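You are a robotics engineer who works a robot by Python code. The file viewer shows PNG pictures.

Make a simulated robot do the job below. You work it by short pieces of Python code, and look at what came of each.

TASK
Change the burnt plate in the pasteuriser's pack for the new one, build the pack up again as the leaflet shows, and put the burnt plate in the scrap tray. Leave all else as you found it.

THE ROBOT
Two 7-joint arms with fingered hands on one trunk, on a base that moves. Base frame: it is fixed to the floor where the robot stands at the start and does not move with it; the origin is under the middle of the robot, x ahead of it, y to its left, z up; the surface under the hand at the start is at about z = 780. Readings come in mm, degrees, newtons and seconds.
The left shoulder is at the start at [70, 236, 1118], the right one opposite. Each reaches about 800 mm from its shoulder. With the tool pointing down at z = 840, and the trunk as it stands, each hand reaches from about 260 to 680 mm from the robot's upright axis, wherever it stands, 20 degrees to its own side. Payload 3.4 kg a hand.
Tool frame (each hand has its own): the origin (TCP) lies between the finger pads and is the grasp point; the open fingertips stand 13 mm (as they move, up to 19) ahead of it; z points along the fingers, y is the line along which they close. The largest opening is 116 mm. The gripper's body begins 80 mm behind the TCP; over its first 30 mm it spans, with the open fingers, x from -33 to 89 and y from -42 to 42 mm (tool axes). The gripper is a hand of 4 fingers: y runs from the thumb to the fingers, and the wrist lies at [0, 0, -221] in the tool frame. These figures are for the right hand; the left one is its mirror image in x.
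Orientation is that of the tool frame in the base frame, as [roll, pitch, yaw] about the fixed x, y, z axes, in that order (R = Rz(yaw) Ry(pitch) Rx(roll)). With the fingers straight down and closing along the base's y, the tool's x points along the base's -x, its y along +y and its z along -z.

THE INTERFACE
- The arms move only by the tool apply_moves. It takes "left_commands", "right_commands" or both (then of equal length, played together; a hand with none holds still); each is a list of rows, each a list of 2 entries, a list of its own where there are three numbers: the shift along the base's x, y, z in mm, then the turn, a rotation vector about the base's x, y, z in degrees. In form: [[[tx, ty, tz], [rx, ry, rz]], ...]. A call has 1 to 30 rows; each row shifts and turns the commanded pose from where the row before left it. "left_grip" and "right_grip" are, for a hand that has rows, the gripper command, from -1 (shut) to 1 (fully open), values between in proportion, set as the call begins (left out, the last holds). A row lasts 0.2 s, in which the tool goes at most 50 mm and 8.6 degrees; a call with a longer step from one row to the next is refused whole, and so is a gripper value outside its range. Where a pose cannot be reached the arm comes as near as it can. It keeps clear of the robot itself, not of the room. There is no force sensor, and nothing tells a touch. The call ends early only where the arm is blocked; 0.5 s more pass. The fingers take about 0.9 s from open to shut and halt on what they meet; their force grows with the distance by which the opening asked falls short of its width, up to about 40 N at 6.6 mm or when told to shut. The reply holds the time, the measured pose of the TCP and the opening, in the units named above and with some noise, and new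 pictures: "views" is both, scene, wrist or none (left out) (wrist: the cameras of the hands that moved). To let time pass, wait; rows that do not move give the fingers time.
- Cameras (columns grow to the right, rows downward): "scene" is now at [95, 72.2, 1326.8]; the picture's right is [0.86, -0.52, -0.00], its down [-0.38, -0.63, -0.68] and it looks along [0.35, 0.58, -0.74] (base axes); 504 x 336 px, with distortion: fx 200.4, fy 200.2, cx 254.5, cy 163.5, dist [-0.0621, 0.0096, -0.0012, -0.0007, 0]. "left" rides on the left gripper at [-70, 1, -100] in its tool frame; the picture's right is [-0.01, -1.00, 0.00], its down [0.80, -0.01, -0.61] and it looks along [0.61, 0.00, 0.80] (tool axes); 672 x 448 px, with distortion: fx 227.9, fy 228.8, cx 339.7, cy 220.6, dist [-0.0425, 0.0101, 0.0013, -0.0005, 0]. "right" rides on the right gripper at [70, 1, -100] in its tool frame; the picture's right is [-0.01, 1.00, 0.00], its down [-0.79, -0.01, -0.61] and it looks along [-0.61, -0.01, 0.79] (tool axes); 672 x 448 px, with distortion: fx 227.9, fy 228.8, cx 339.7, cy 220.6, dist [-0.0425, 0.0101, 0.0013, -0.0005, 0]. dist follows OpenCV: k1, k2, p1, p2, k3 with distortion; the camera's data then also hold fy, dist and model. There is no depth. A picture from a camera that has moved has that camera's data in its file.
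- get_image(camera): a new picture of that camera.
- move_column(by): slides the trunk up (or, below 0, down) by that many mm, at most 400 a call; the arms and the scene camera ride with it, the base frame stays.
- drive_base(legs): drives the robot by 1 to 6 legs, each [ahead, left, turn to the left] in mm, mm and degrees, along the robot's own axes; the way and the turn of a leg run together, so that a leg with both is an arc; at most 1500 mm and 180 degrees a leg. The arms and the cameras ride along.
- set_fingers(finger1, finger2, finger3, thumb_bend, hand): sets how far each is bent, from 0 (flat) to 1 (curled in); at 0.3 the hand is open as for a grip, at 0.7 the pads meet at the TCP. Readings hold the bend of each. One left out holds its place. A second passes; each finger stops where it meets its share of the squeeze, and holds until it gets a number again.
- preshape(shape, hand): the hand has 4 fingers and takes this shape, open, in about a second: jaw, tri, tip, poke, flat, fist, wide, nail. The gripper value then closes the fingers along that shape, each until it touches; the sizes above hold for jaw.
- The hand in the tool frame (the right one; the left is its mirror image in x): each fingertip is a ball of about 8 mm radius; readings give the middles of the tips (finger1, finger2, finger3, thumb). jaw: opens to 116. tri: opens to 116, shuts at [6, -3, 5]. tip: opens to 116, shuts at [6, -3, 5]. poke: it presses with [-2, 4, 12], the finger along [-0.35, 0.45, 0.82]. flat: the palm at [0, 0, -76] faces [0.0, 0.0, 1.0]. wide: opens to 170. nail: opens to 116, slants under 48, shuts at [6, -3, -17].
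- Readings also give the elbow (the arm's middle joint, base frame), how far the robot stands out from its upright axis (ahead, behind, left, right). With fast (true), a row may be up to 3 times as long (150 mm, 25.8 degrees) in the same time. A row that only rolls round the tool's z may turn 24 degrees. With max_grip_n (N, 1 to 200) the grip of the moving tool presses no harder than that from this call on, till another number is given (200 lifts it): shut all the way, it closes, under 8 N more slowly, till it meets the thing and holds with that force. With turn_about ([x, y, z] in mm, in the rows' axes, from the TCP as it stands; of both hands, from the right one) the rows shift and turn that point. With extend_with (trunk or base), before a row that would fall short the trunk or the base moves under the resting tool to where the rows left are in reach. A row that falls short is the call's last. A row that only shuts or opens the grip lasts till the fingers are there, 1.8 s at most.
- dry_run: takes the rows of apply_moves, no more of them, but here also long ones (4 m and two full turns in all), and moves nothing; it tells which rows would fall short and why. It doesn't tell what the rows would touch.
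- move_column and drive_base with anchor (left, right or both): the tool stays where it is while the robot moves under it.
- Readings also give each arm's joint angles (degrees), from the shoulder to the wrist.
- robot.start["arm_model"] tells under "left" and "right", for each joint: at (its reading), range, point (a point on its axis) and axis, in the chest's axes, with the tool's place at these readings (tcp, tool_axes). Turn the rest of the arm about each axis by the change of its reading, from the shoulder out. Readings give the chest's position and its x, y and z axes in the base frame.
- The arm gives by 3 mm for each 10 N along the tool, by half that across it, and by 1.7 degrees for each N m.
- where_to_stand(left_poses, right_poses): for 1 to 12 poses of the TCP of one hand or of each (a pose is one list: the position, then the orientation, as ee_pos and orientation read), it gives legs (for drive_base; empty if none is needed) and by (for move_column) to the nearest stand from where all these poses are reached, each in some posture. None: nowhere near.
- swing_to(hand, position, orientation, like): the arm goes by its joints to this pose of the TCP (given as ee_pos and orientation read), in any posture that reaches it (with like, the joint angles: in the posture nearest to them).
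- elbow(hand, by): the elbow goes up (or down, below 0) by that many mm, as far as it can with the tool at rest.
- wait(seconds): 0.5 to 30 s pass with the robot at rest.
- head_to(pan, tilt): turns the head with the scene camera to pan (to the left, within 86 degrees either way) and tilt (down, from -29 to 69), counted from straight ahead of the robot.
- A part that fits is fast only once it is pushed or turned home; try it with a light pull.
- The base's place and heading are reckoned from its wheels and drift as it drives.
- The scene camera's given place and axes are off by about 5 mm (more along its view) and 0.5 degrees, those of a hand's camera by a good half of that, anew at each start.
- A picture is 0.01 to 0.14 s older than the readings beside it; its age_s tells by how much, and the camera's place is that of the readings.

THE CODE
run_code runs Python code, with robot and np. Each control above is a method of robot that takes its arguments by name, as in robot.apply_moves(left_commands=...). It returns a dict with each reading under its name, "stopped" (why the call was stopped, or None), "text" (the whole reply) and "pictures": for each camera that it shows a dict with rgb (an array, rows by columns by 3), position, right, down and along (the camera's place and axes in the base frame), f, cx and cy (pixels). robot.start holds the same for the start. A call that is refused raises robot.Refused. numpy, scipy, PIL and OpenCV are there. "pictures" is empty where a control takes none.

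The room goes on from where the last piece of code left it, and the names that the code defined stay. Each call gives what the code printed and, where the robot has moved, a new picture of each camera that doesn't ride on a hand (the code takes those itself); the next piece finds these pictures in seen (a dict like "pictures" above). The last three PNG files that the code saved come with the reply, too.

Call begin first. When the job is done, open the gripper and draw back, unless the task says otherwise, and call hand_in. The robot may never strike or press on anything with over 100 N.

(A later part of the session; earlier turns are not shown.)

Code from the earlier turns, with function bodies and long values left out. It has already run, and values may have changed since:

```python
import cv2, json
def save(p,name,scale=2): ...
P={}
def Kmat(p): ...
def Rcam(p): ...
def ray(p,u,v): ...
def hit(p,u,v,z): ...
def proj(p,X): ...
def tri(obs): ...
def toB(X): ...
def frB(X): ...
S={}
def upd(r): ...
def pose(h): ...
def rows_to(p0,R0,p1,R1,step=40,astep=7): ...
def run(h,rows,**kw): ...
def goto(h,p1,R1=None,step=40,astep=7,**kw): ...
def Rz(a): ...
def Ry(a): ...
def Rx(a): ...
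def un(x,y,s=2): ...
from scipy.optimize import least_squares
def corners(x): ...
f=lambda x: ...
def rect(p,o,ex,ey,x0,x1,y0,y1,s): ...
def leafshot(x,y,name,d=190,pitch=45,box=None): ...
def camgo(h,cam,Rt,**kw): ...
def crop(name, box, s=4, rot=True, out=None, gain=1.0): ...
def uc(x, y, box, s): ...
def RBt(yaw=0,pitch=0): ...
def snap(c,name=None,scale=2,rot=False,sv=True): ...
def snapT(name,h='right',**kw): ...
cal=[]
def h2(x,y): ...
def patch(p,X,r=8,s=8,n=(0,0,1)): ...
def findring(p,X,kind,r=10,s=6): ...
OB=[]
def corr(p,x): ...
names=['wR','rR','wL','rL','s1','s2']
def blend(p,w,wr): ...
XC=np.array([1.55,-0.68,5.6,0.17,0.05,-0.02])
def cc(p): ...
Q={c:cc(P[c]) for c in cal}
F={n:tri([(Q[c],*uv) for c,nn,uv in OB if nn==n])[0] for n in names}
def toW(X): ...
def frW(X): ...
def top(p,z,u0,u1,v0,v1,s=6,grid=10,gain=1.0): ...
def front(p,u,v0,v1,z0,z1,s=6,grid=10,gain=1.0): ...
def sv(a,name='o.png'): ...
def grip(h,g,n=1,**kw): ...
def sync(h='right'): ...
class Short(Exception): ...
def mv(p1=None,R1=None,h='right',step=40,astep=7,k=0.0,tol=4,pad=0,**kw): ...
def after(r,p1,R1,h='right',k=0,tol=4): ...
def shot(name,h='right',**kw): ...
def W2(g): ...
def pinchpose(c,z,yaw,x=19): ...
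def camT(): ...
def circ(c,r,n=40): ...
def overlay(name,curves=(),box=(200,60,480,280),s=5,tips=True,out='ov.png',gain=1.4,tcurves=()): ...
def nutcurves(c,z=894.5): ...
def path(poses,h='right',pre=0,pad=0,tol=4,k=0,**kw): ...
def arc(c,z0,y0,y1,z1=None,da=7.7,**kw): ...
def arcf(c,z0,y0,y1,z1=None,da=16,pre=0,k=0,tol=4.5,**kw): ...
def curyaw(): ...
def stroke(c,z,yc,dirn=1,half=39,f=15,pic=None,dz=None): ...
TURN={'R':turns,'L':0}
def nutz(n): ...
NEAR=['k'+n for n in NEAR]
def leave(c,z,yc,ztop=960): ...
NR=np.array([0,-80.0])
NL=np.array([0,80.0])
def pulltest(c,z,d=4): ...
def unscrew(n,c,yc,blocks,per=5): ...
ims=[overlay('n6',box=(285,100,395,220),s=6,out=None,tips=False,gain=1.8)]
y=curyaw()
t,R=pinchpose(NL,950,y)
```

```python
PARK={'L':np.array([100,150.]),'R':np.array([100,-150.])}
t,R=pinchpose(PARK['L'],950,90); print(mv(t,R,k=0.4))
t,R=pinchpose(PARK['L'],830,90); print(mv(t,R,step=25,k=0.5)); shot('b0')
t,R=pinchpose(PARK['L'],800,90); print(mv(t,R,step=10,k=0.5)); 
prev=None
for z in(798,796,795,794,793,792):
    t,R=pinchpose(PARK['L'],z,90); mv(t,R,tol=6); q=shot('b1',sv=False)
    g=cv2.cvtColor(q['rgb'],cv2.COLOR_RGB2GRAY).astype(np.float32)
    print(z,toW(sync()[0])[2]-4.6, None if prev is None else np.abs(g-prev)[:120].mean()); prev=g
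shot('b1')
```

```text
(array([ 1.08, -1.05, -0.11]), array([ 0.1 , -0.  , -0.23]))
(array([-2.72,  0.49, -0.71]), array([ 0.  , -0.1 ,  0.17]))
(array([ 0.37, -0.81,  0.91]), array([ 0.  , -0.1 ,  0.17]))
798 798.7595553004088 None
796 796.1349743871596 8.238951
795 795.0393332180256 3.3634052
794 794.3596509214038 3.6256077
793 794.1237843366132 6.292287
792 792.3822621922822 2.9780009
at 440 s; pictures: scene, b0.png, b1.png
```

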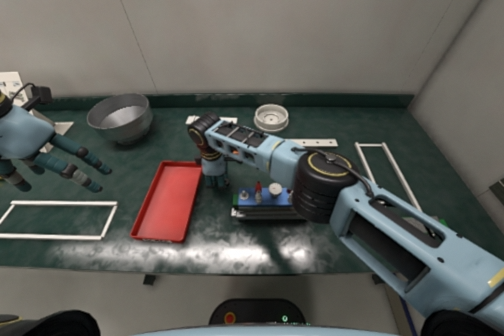

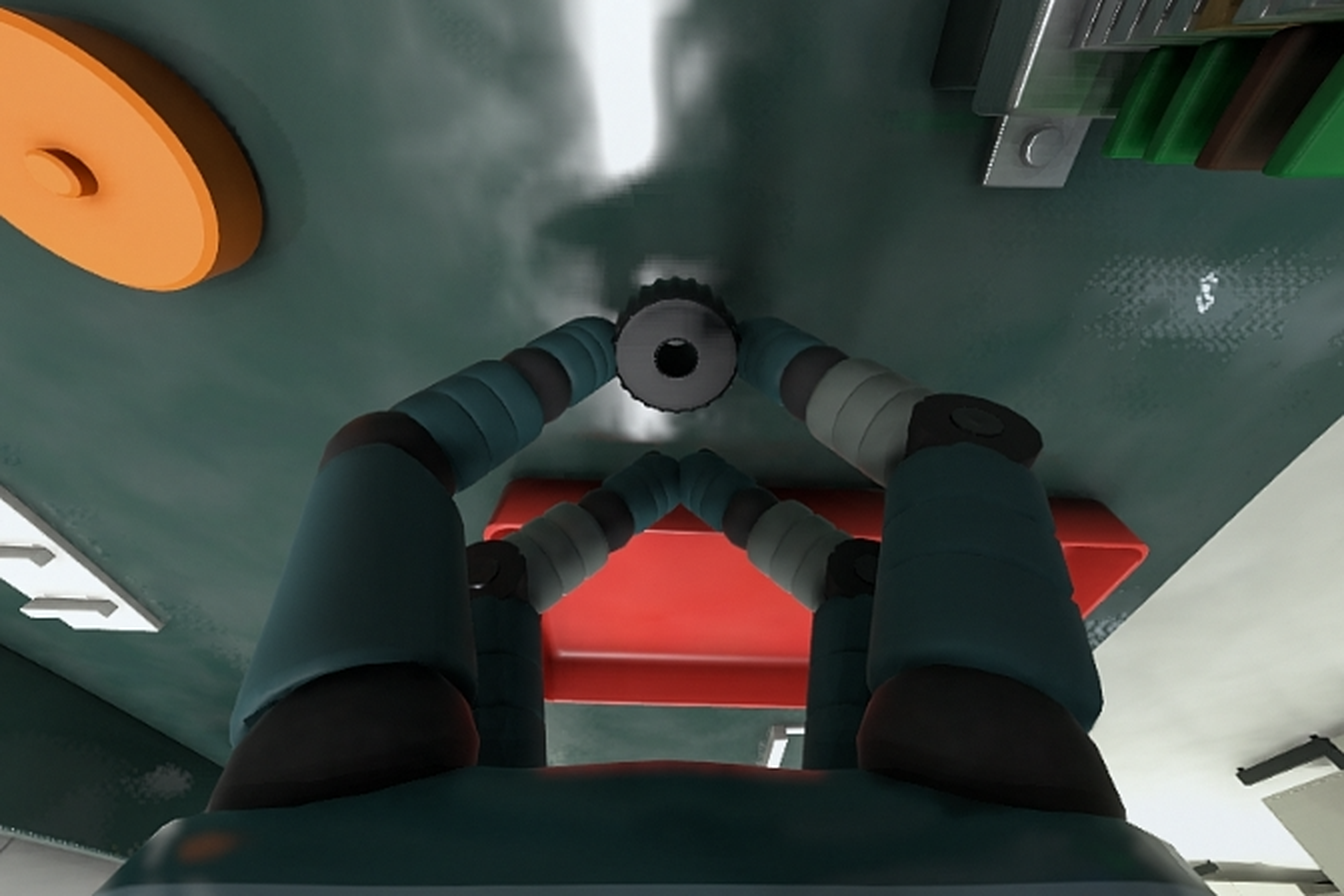

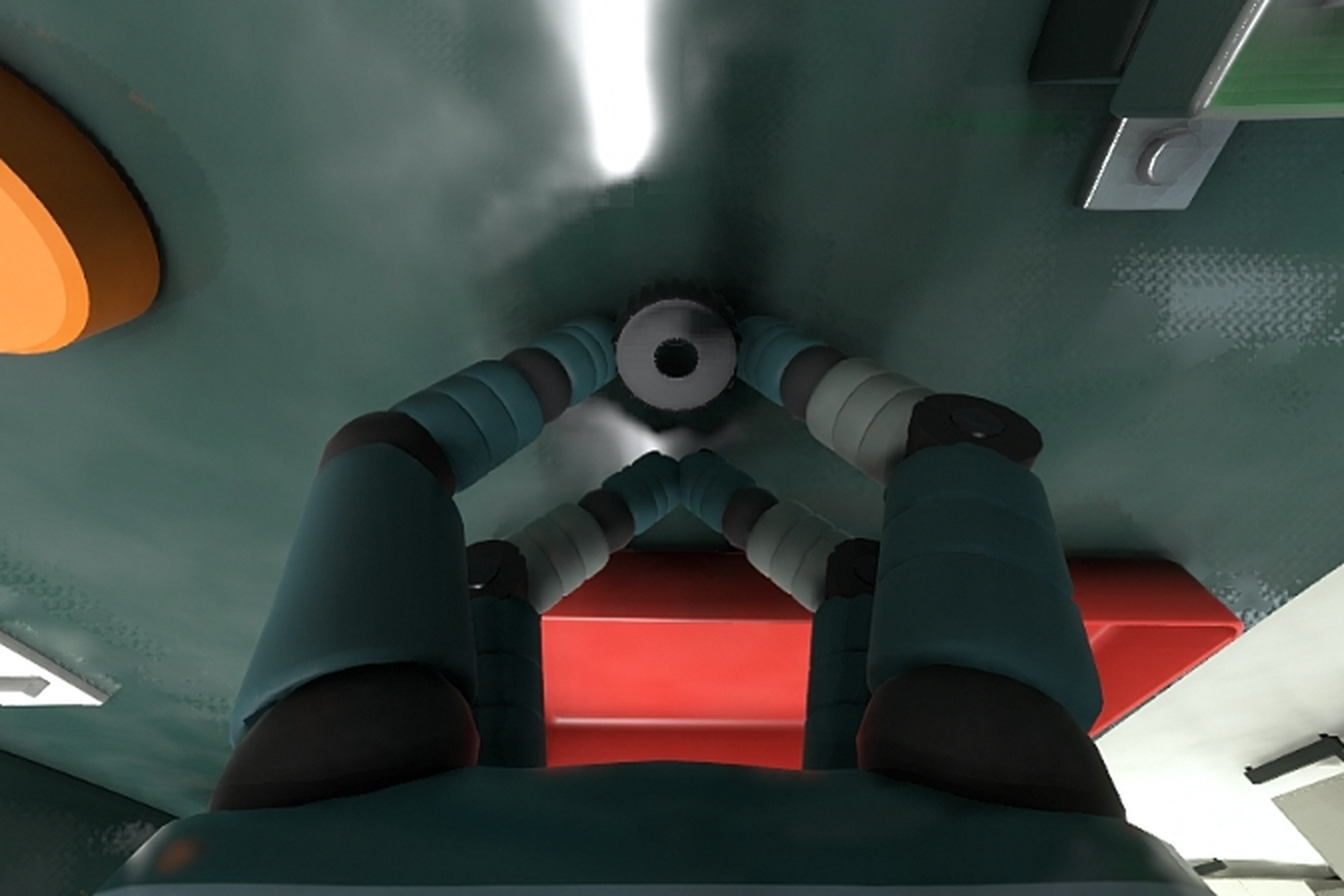

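```python
def gray(q): return cv2.cvtColor(q['rgb'],cv2.COLOR_RGB2GRAY)
def track_dz(q0,q1,pts,zs):
    """camera translation (pack frame) between two pictures from tracked static points at heights zs"""
    pts=np.array(pts,np.float32).reshape(-1,1,2)
    g0,g1=gray(q0).astype(np.float32),gray(q1).astype(np.float32)
    g1=np.clip(g1*g0.mean()/g1.mean(),0,255)
    p1,st,err=cv2.calcOpticalFlowPyrLK(g0.astype(np.uint8),g1.astype(np.uint8),pts,None,winSize=(17,17),maxLevel=2)
    X=np.array([hit(q0,*pt[0],z) for pt,z in zip(pts,np.broadcast_to(zs,len(pts)))])
    def f(d):
        q=dict(q0);q['position']=q0['position']+np.array([0,0,d[0]]); return (proj(q,X)-p1[:,0]).ravel()
    s=least_squares(f,[0.]); return s.x[0],np.abs(s.fun).max()
pts=[h2(1085,208),h2(1185,208),h2(1160,160),h2(1030,78)]
q0=Q['b1']
for z in(791,790,789):
    t,R=pinchpose(PARK['L'],z,90); mv(t,R,tol=6); q=shot('b2',sv=False)
    print(z,toW(sync()[0])[2]-4.6,track_dz(q0,q,pts,781),S['right_fingertips'][0])
X,e=tri([(Q['b0'],*h2(983,186)),(Q['b1'],*h2(1084,209)),(cc(P['c7']),*h2(706,82))]);print(toW(X),e)
X,e=tri([(Q['b0'],*h2(1063,187)),(Q['b1'],*h2(1186,209)),(cc(P['c7']),*h2(660,82))]);print(toW(X),e)
```

```text
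791 791.5542628604484 (np.float64(-1.3321902607213998), np.float64(1.734796546852749)) [18.7, 20.1, 4.5]
790 791.3387052395321 (np.float64(-1.5863687293082778), np.float64(1.0501302477602223)) [18.7, 20.1, 4.5]
789 791.0115603156323 (np.float64(-2.354650399187587), np.float64(1.4683388714931596)) [18.7, 20.1, 4.5]
[ 10.8  121.85 785.97] [array([-0.7,  0.9]), array([-0.2,  0.9]), array([-0.2,  1.1])]
[-11.37 121.72 786.99] [array([-1.3,  1.2]), array([-0.1,  1.3]), array([-0.2,  1.4])]
at 442 s; pictures: scene
```

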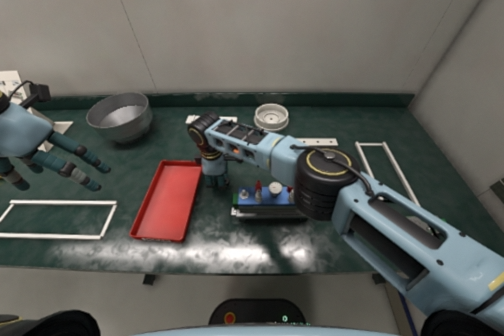

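```python
t,R=pinchpose(PARK['L'],790.5,90); mv(t,R,tol=6)
grip('right',W2(42)); q=shot('b2',sv=False); print(toW(sync()[0]))
a=overlay('b2',[circ([*PARK['L'],797],14)],box=(260,100,420,240),s=4,out=None)
t,R=pinchpose(PARK['L'],830,90); mv(t,R,step=15,k=0.6); shot('b3',sv=False)
b=overlay('b3',[circ([*PARK['L'],797],14)],box=(260,100,420,240),s=4,out=None)
sv(np.hstack([a,b]))
t,R=pinchpose(PARK['L'],970,90); mv(t,R,k=0.4)
mv([20,0,980],RBt(0),astep=8.5,k=0.3)
t,R=pinchpose(NR,960,-90); mv(t,R,astep=8.5,k=0.4); shot('kr0',sv=False)
t,R=pinchpose(NR,925,-90); mv(t,R,k=0.4); shot('kr1',sv=False)
t,R=pinchpose(NR,893,-90); print(mv(t,R,step=15,k=0.4)); shot('kr2',sv=False)
overlay('kr2',nutcurves(NR,899),box=(200,20,500,280),s=4)
```

```text
[102.62 169.78 794.39]
(array([-0.11,  0.49, -0.85]), array([ 0.  , -0.1 ,  0.17]))
at 454 s; pictures: scene, o.png, ov.png
```

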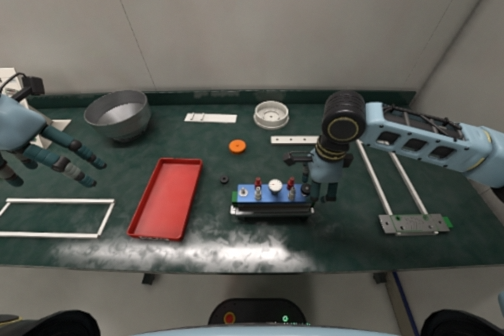

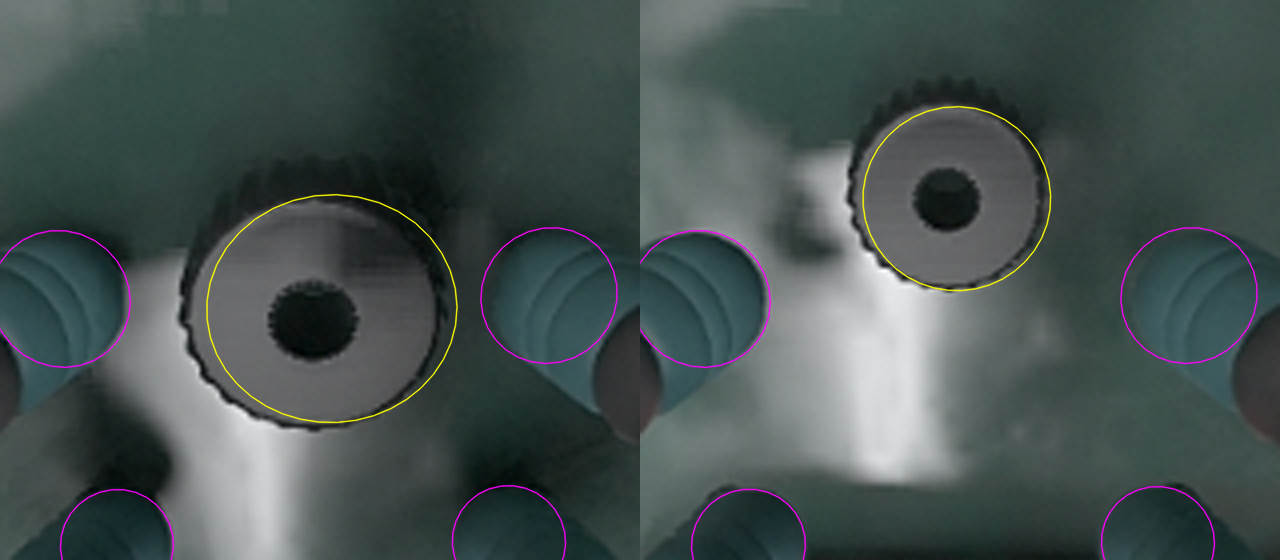

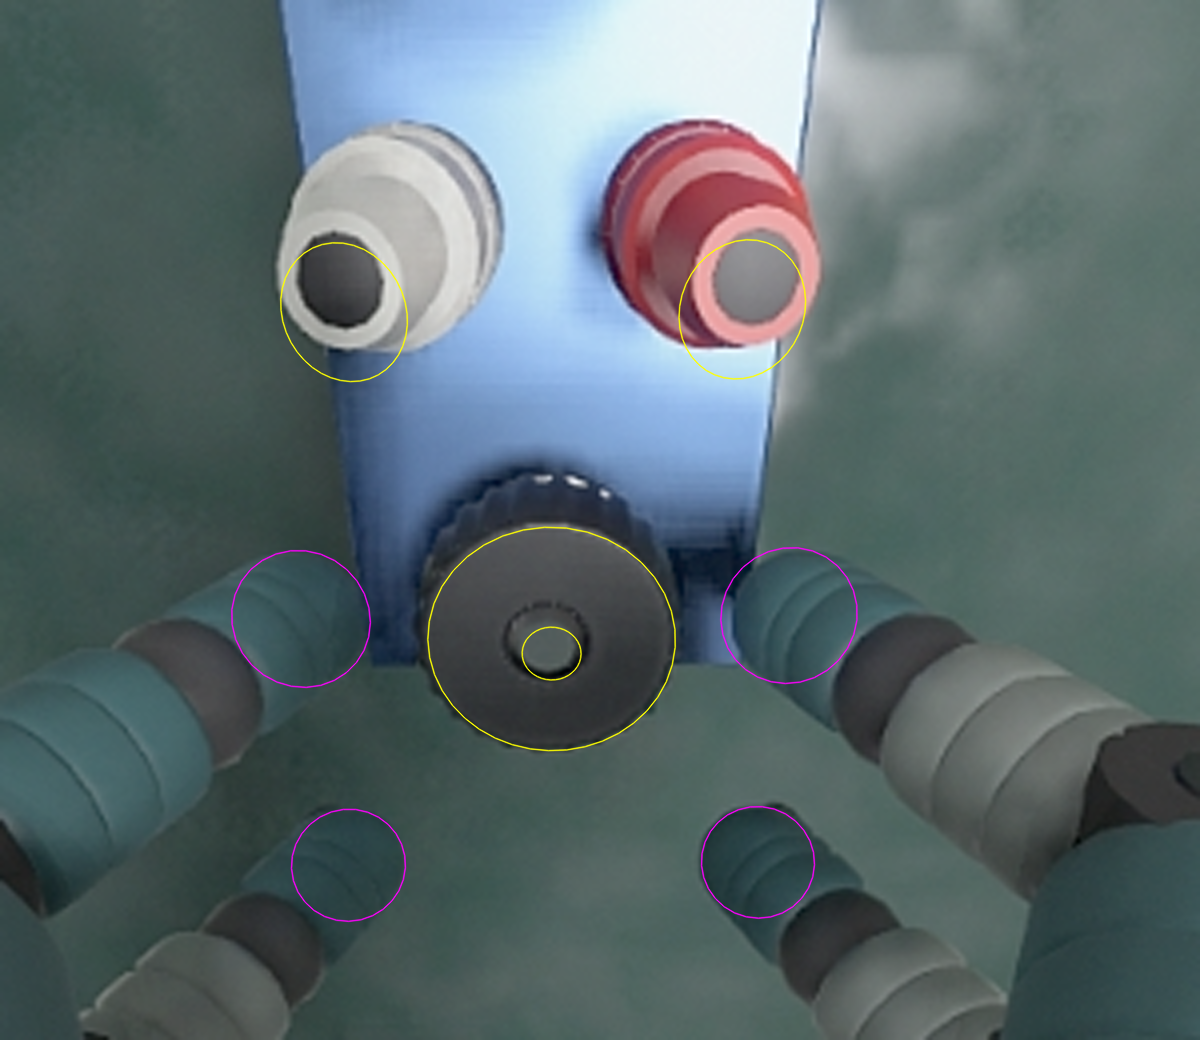

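```python
near=NEAR+['kl0','kl1','kl2','kl3','kl12','kl21','kr0','kr1','kr2']
OB2=list(OB)
for c in near:
    q=cc(P[c])
    for n in ['wR','rR','wL','rL']:
        uv=proj(q,F[n])[0]
        if not(10<uv[0]<660 and 15<uv[1]<300) or (F[n]-q['position'])@q['along']<30: continue
        uv,sc=findring(q,F[n],n[0],r=9)
        if sc>0.85: OB2.append((c,n,uv))
print(len(OB2),[(c,n) for c,n,_ in OB2[len(OB):]])
views=cal+near
PB={c:blend(P[c],0.4,0) for c in views}
def solveBA(ff):
    def fB(x):
        Xs=dict(zip(names,x[9:27].reshape(-1,3))); dv=x[27:].reshape(-1,6)
        out=[]
        for c,d in zip(views,dv):
            q=corr(corr(PB[c],x),d); q['f']=227.9*(1+ff*x[6]/100);q['fy']=228.8*(1+ff*x[6]/100)
            ob=[(n,uv) for c2,n,uv in OB2 if c2==c]
            if ob: out.append(((proj(q,[Xs[n] for n,_ in ob])-np.array([uv for _,uv in ob]))/0.2).ravel())
        out.append((dv/[.45,.45,.45,.08,.08,.08]).ravel()); out.append(x[6:9]/10)
        return np.concatenate(out)
    s=least_squares(fB,np.r_[XC,0,0,0,np.ravel([F[n] for n in names]),np.zeros(6*len(views))],loss='soft_l1',f_scale=2)
    cov=np.linalg.inv(s.jac.T@s.jac)
    print(s.x[:7],'+-',np.sqrt(np.diag(cov))[:7],np.sqrt(np.mean(s.fun**2)),s.x[27:].reshape(-1,6).std(0))
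    print([toW(X) for X in s.x[9:27].reshape(-1,3)]); return s
s0=solveBA(0); s1=solveBA(1)
```

```text
102 [('kn0', 'wR'), ('kn0', 'rR'), ('kn1', 'wR'), ('kn1', 'rR'), ('kn3', 'wR'), ('kn3', 'rR'), ('kn4', 'wR'), ('kn4', 'rR'), ('kn5', 'wR'), ('kn5', 'rR'), ('kn6', 'wR'), ('kn6', 'rR'), ('kl0', 'wL'), ('kl0', 'rL'), ('kl1', 'wL'), ('kl1', 'rL'), ('kl2', 'rL'), ('kl3', 'wL'), ('kl3', 'rL'), ('kl12', 'wL'), ('kl12', 'rL'), ('kl21', 'wL'), ('kl21', 'rL'), ('kr0', 'wR'), ('kr0', 'rR'), ('kr1', 'wR'), ('kr1', 'rR'), ('kr2', 'wR'), ('kr2', 'rR')]
[ 1.32 -0.47  7.84  0.25  0.16 -0.11  0.  ] +- [ 0.12  0.37  0.47  0.05  0.06  0.06 10.  ] 0.6131311800280126 [0.4  0.46 0.42 0.03 0.04 0.04]
[array([-13.66, -41.74, 920.24]), array([ 14.34, -41.62, 920.36]), array([-13.82,  42.2 , 920.26]), array([ 14.14,  42.3 , 920.29]), array([281.7 , -32.62, 796.84]), array([281.46, -84.53, 797.15])]
[ 1.32 -0.55  7.73  0.24  0.16 -0.1   0.2 ] +- [0.12 0.38 0.5  0.05 0.06 0.06 0.26] 0.6123960527928067 [0.4  0.46 0.43 0.03 0.03 0.04]
[array([-13.64, -41.7 , 920.21]), array([ 14.33, -41.58, 920.34]), array([-13.79,  42.16, 920.24]), array([ 14.14,  42.25, 920.27]), array([280.96, -32.59, 797.18]), array([280.87, -84.41, 797.38])]
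at 454 s; pictures: none, as the robot has not moved
```

```python
XC=s0.x[:6].copy(); CT=camT(); print(CT['position'])
F=dict(zip(names,s0.x[9:27].reshape(-1,3)))
CP=(F['wR']+F['rR']+F['wL']+F['rL'])/4; d=(F['wL']+F['rL']-F['wR']-F['rR'])
ANG=np.degrees(np.arctan2(-d[0],d[1])); RB=Rz(ANG).as_matrix(); O=np.array([CP[0],CP[1],0]); print(ANG,O)
QB={c:corr(corr(PB[c],XC),d) for c,d in zip(views,s0.x[27:].reshape(-1,6))}
def nutcurves(c,z=895.5): return [circ([*c,z],14),circ([*c,901.5],3.3)]+[circ([u,v,920.3],4.5) for u in(-14,14) for v in(-42,42)]
def rectc(u0,u1,v0,v1,z):
    cs=np.array([[u0,v0,z],[u0,v1,z],[u1,v1,z],[u1,v0,z],[u0,v0,z]],float)
    return np.array([frW(a+(b-a)*t) for a,b in zip(cs[:-1],cs[1:]) for t in np.linspace(0,1,15)])
Q['t']=QB['kl2']; a=overlay('t',nutcurves(NL)+[rectc(-26,26,-96,96,876.5)],box=(240,20,440,240),s=4,out=None,tips=False)
Q['t']=QB['c4']; b=overlay('t',nutcurves(NL)+nutcurves(NR)+[rectc(-26,26,-96,96,876.5)],box=(215,90,465,310),s=4,out=None,tips=False)
sv(np.hstack([a,b]),'t1.png')
TURN['R']=1440
unscrew('R',NR,-90,3,per=2)
```

```text
[ 65.21   1.5  -93.47]
20.95457898985212 [397.75 401.92   0.  ]
code28:13: RuntimeWarning: invalid value encountered in cast
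  def dr(uv,col): cv2.polylines(a,[np.round(((uv-[x0,y0]+0.5)*s-0.5)*16).astype(np.int32)],False,col,1,cv2.LINE_AA,4)
1596 894.5 (21.5, [-0.2, -1.5, -1.3], [-0.9, -0.4, -0.5]) True 3.7
at 465 s; pictures: scene, t1.png, o.png
```

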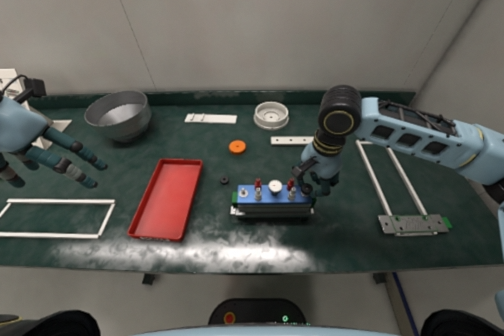

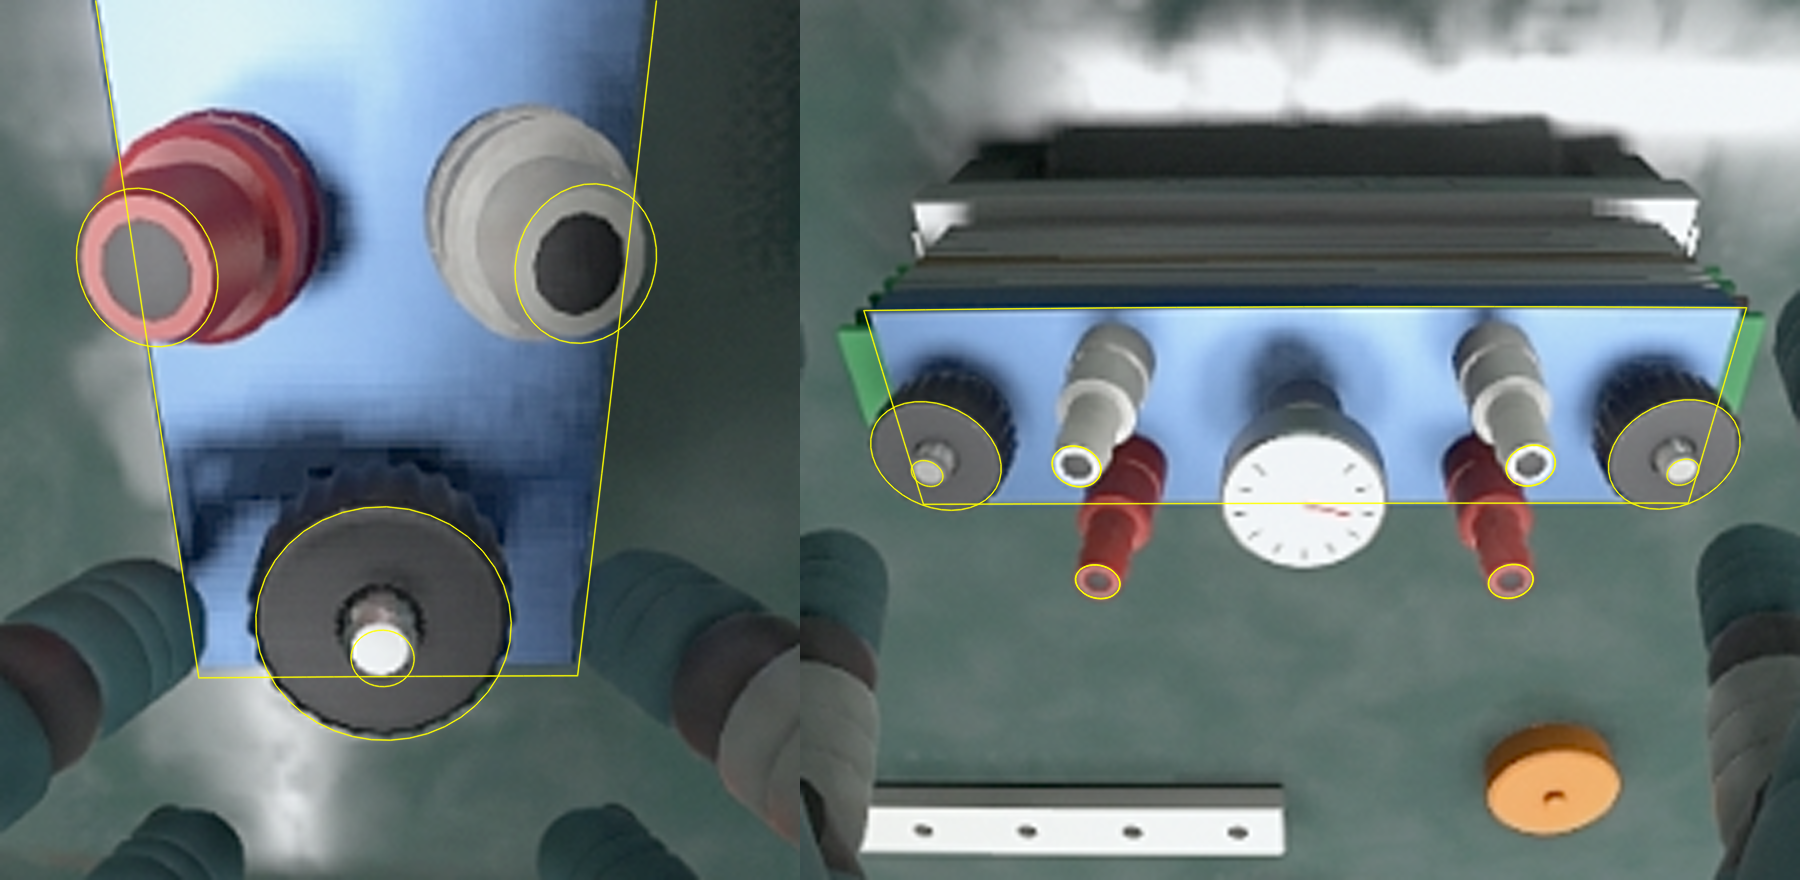

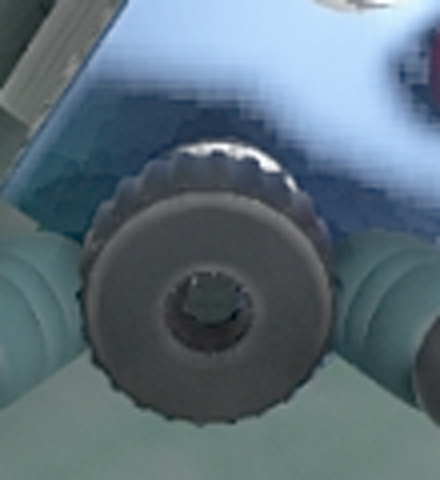

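```python
y=curyaw()
t,R=pinchpose(NR,922,y); print(mv(t,R,step=4,tol=6))
t,R=pinchpose(NR,950,y); print(mv(t,R,step=15,tol=6))
print(arc(NR,950,y,-90,k=0.4)); shot('n7'); print(S['right_grip_width'])
t,R=pinchpose(PARK['R'],950,-90); print(mv(t,R,k=0.4))
t,R=pinchpose(PARK['R'],830,-90); print(mv(t,R,step=25,k=0.5)); 
t,R=pinchpose(PARK['R'],800,-90); print(mv(t,R,step=10,k=0.5)); 
for z in(796,794,792.5,791,789.5):
    t,R=pinchpose(PARK['R'],z,-90); mv(t,R,tol=6); print(z,toW(sync()[0])[2]-4.6)
shot('b1')
```

```text
(array([ 0.27,  1.29, -0.7 ]), array([-0.03,  0.36,  0.05]))
(array([-0.54, -0.54, -0.2 ]), array([-0.03,  0.36,  0.05]))
(array([ 1.5 , -0.85, -1.64]), array([ 0.2 , -0.  , -0.15]))
21.2
(array([ 0.6 , -0.28,  0.44]), array([ 0.2 , -0.  , -0.15]))
(array([-1.52, -1.04, -0.56]), array([ 0.2 , -0.  , -0.15]))
(array([-0.67,  1.66, -0.58]), array([ 0.2 , -0.  , -0.15]))
796 797.710832221746
794 794.4917830725548
792.5 792.1961614940459
791 791.3956201292234
789.5 790.0353974319322
at 477 s; pictures: scene, n7.png, b1.png
```

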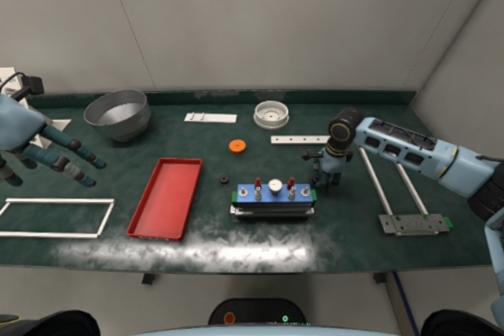

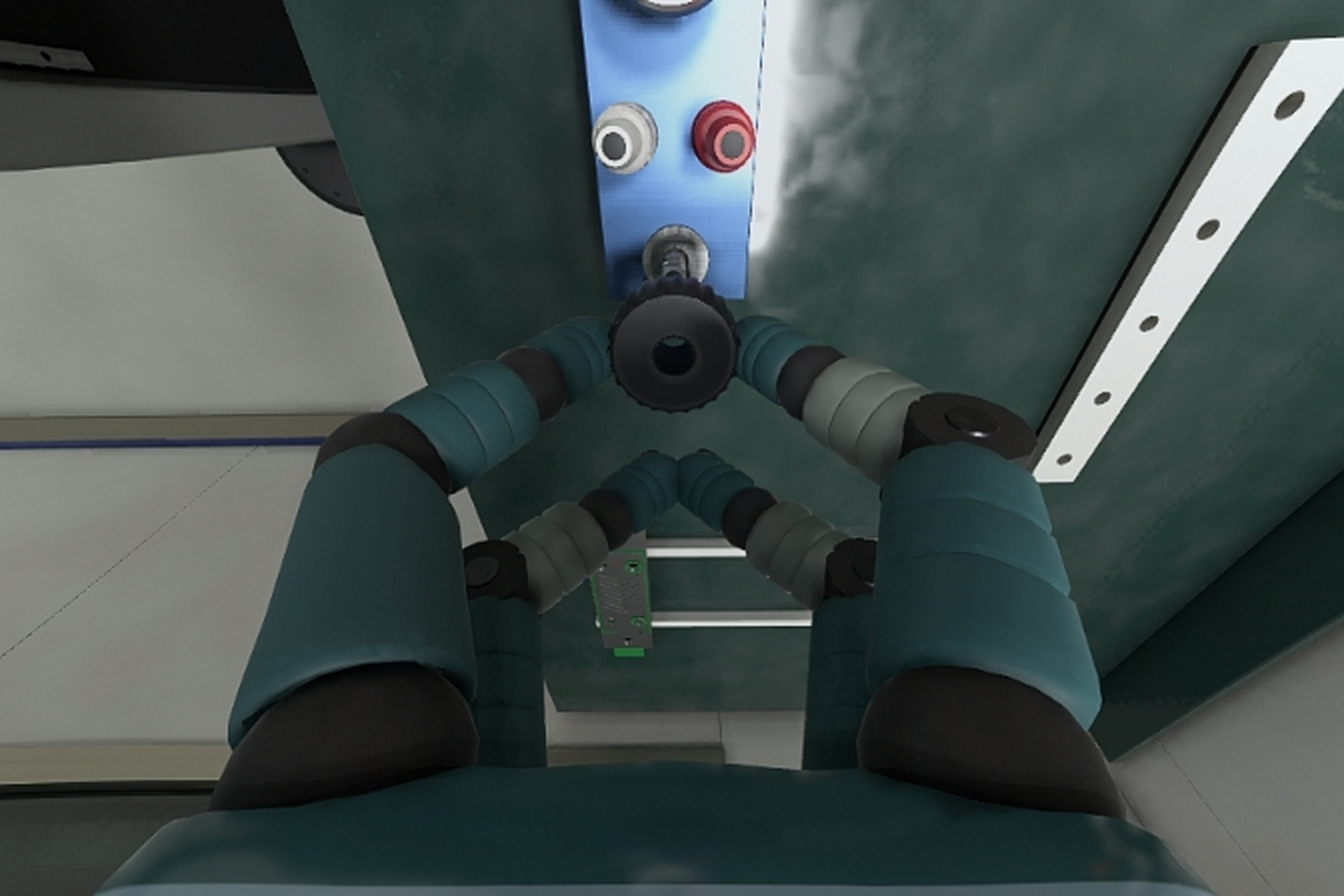

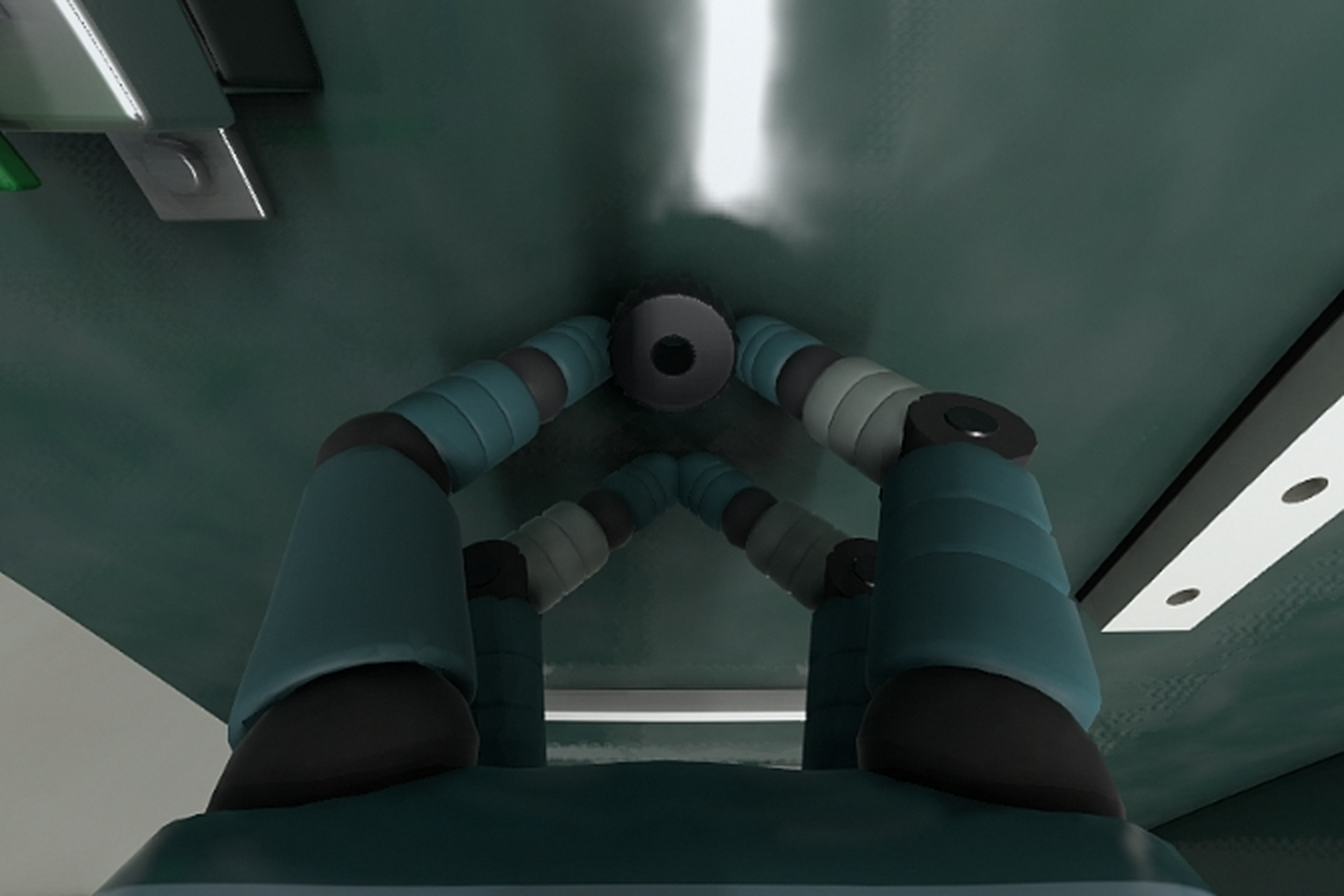

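```python
grip('right',W2(42)); q=shot('b2',sv=False); print(toW(sync()[0]))
t,R=pinchpose(PARK['R'],830,-90); mv(t,R,step=15,k=0.6); shot('b3',sv=False)
t,R=pinchpose(PARK['R'],940,-90); mv(t,R,k=0.4,right_grip=1)
mv([110,-340,930],RBt(-90),k=0.4); shot('rk0')
mv([-45,-340,900],RBt(-90),k=0.4); shot('rk1',sv=False)
mv([20,-340,930],RBt(0),k=0.4,astep=8.5); shot('rk2',sv=False)
mv([-45,-340,900],RBt(90),k=0.4,astep=8.5); shot('rk3',sv=False); print(S['right_joint angles'])
sv(np.vstack([top(Q[c],795,-90,0,-480,-220,5,gain=1.2) for c in('rk1','rk2','rk3')]),'t1.png')
overlay('b3',[circ([*PARK['R'],797],14)],box=(260,100,420,240),s=4)
```

```text
[  99.6  -168.73  794.51]
[62.2, 95.5, -63.5, 125.0, 91.5, -87.4, -150.0]
at 490 s; pictures: scene, rk0.png, t1.png, ov.png
```

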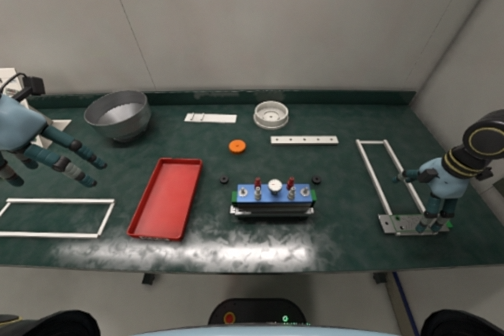

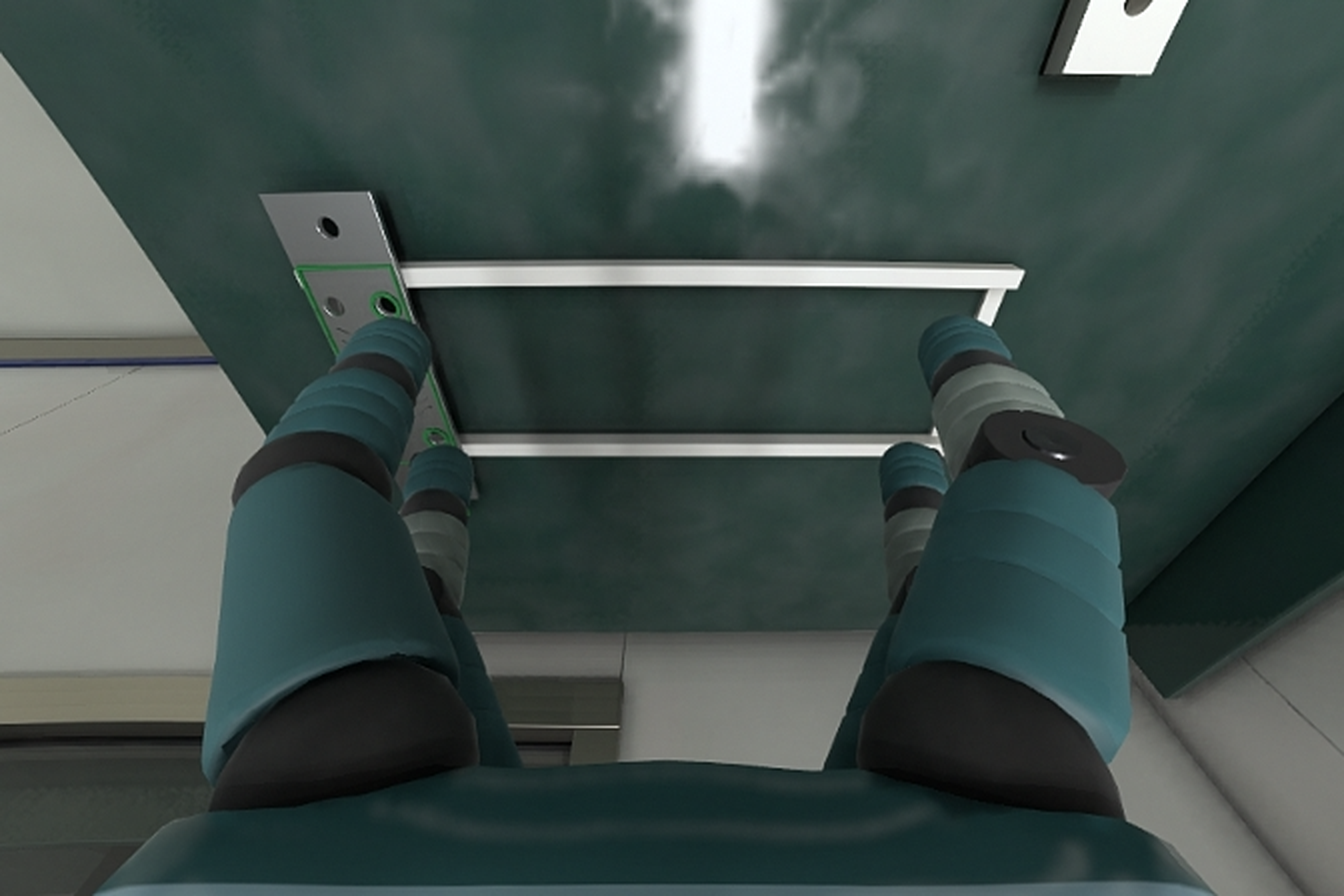

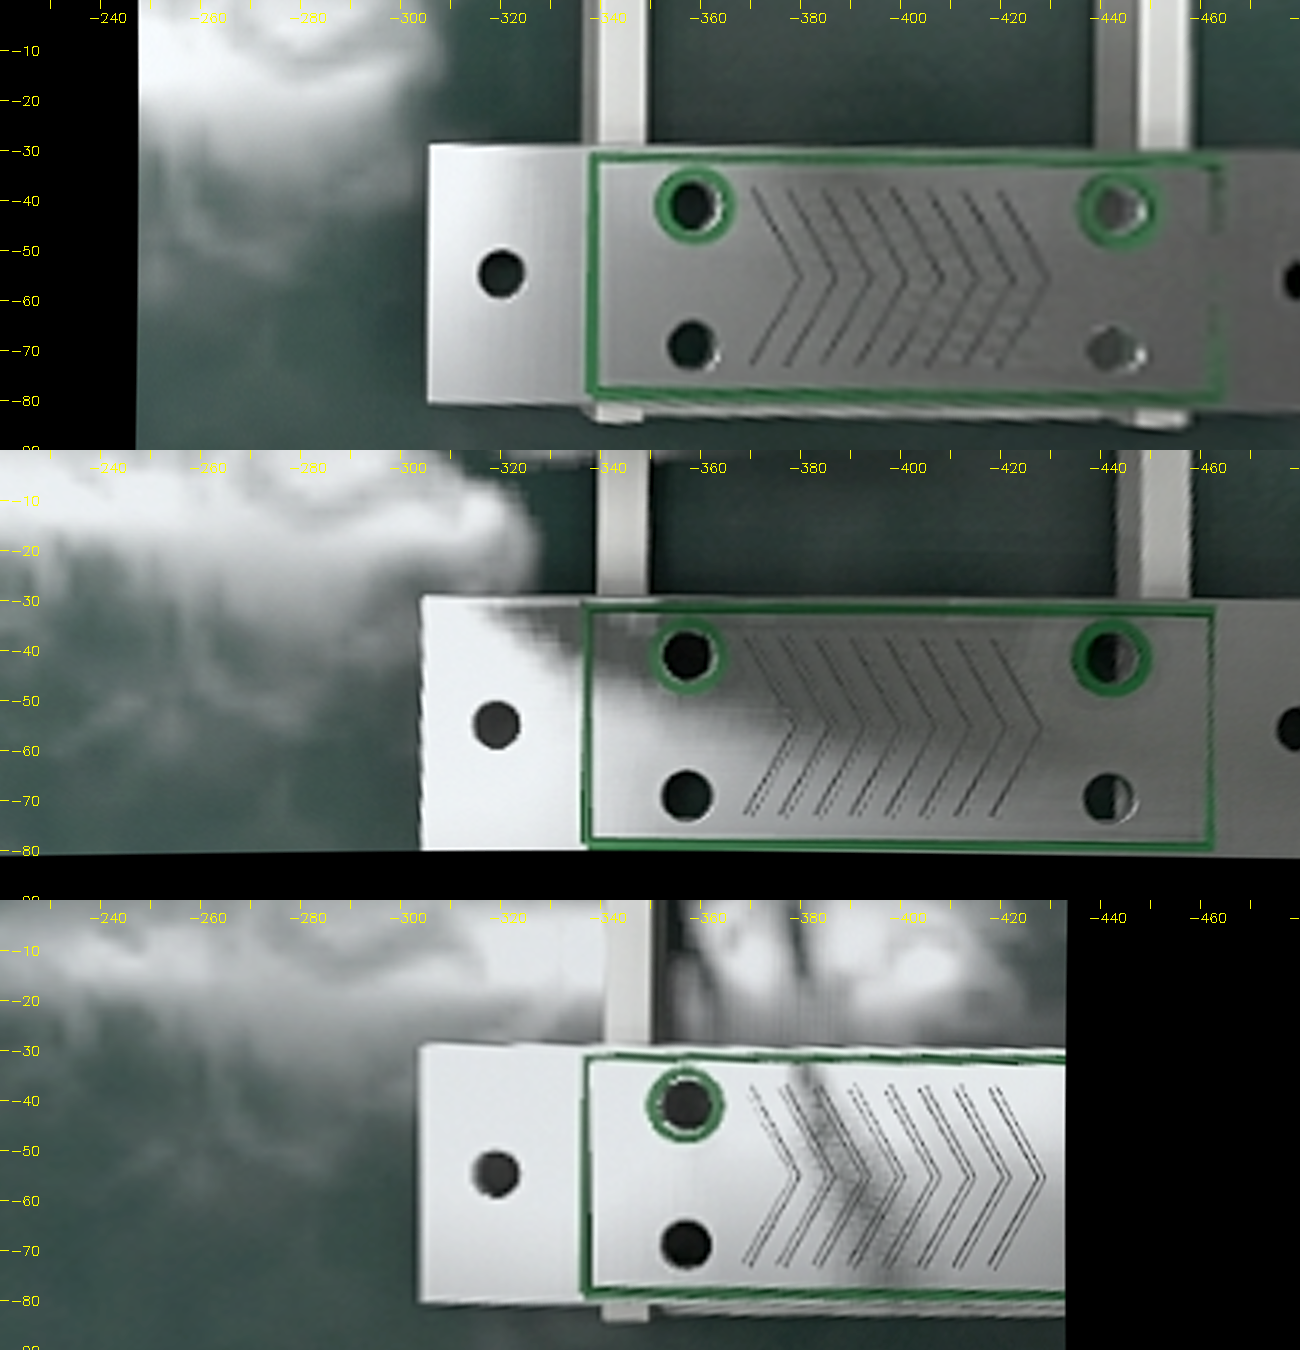

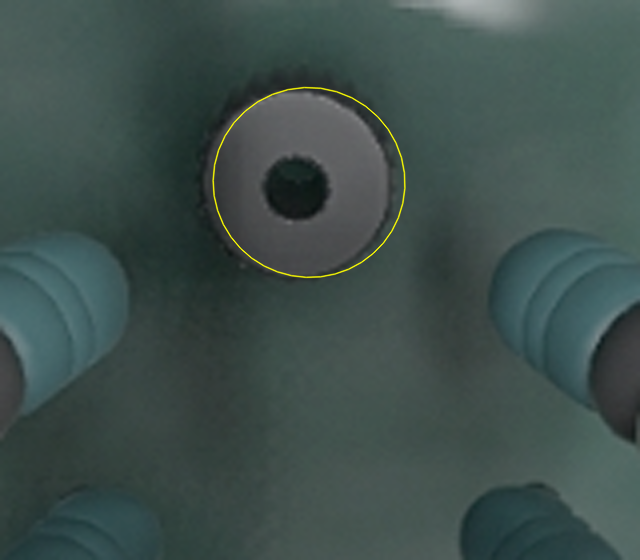

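```python
def platepose(c,ztip,yaw=90,xoff=-8,dyaw=0):
    """TCP pose for a plate centred at c whose centre lies at tool x=xoff; ztip = height of the tips' middles"""
    return pinchpose(c,ztip,yaw+dyaw,x=xoff)
mv([-20,-300,985],RBt(90),k=0.3)
t,R=platepose([0,0],975); mv(t,R,k=0.4,right_grip=W2(74)); shot('cv0')
t,R=platepose([0,0],900); mv(t,R,k=0.4,step=25); 
t,R=platepose([0,0],872.7); print(mv(t,R,k=0.4,step=10)); shot('cv1'); print(S['right_fingertips'])
COV=[rectc(-26,26,-95,95,876.5),circ([0,-80,901],3.3),circ([0,80,901],3.3)]
overlay('cv1',COV,box=(170,0,510,340),s=3)
```

```text
(array([-1.96, -1.08,  0.81]), array([-0.  ,  0.  ,  0.05]))
[[18.3, 44.8, 5.6], [-18.4, 44.8, 5.3], [-18.8, -43.8, 5.5], [19.4, -45.4, 4.7]]
at 497 s; pictures: scene, cv0.png, cv1.png, ov.png
```

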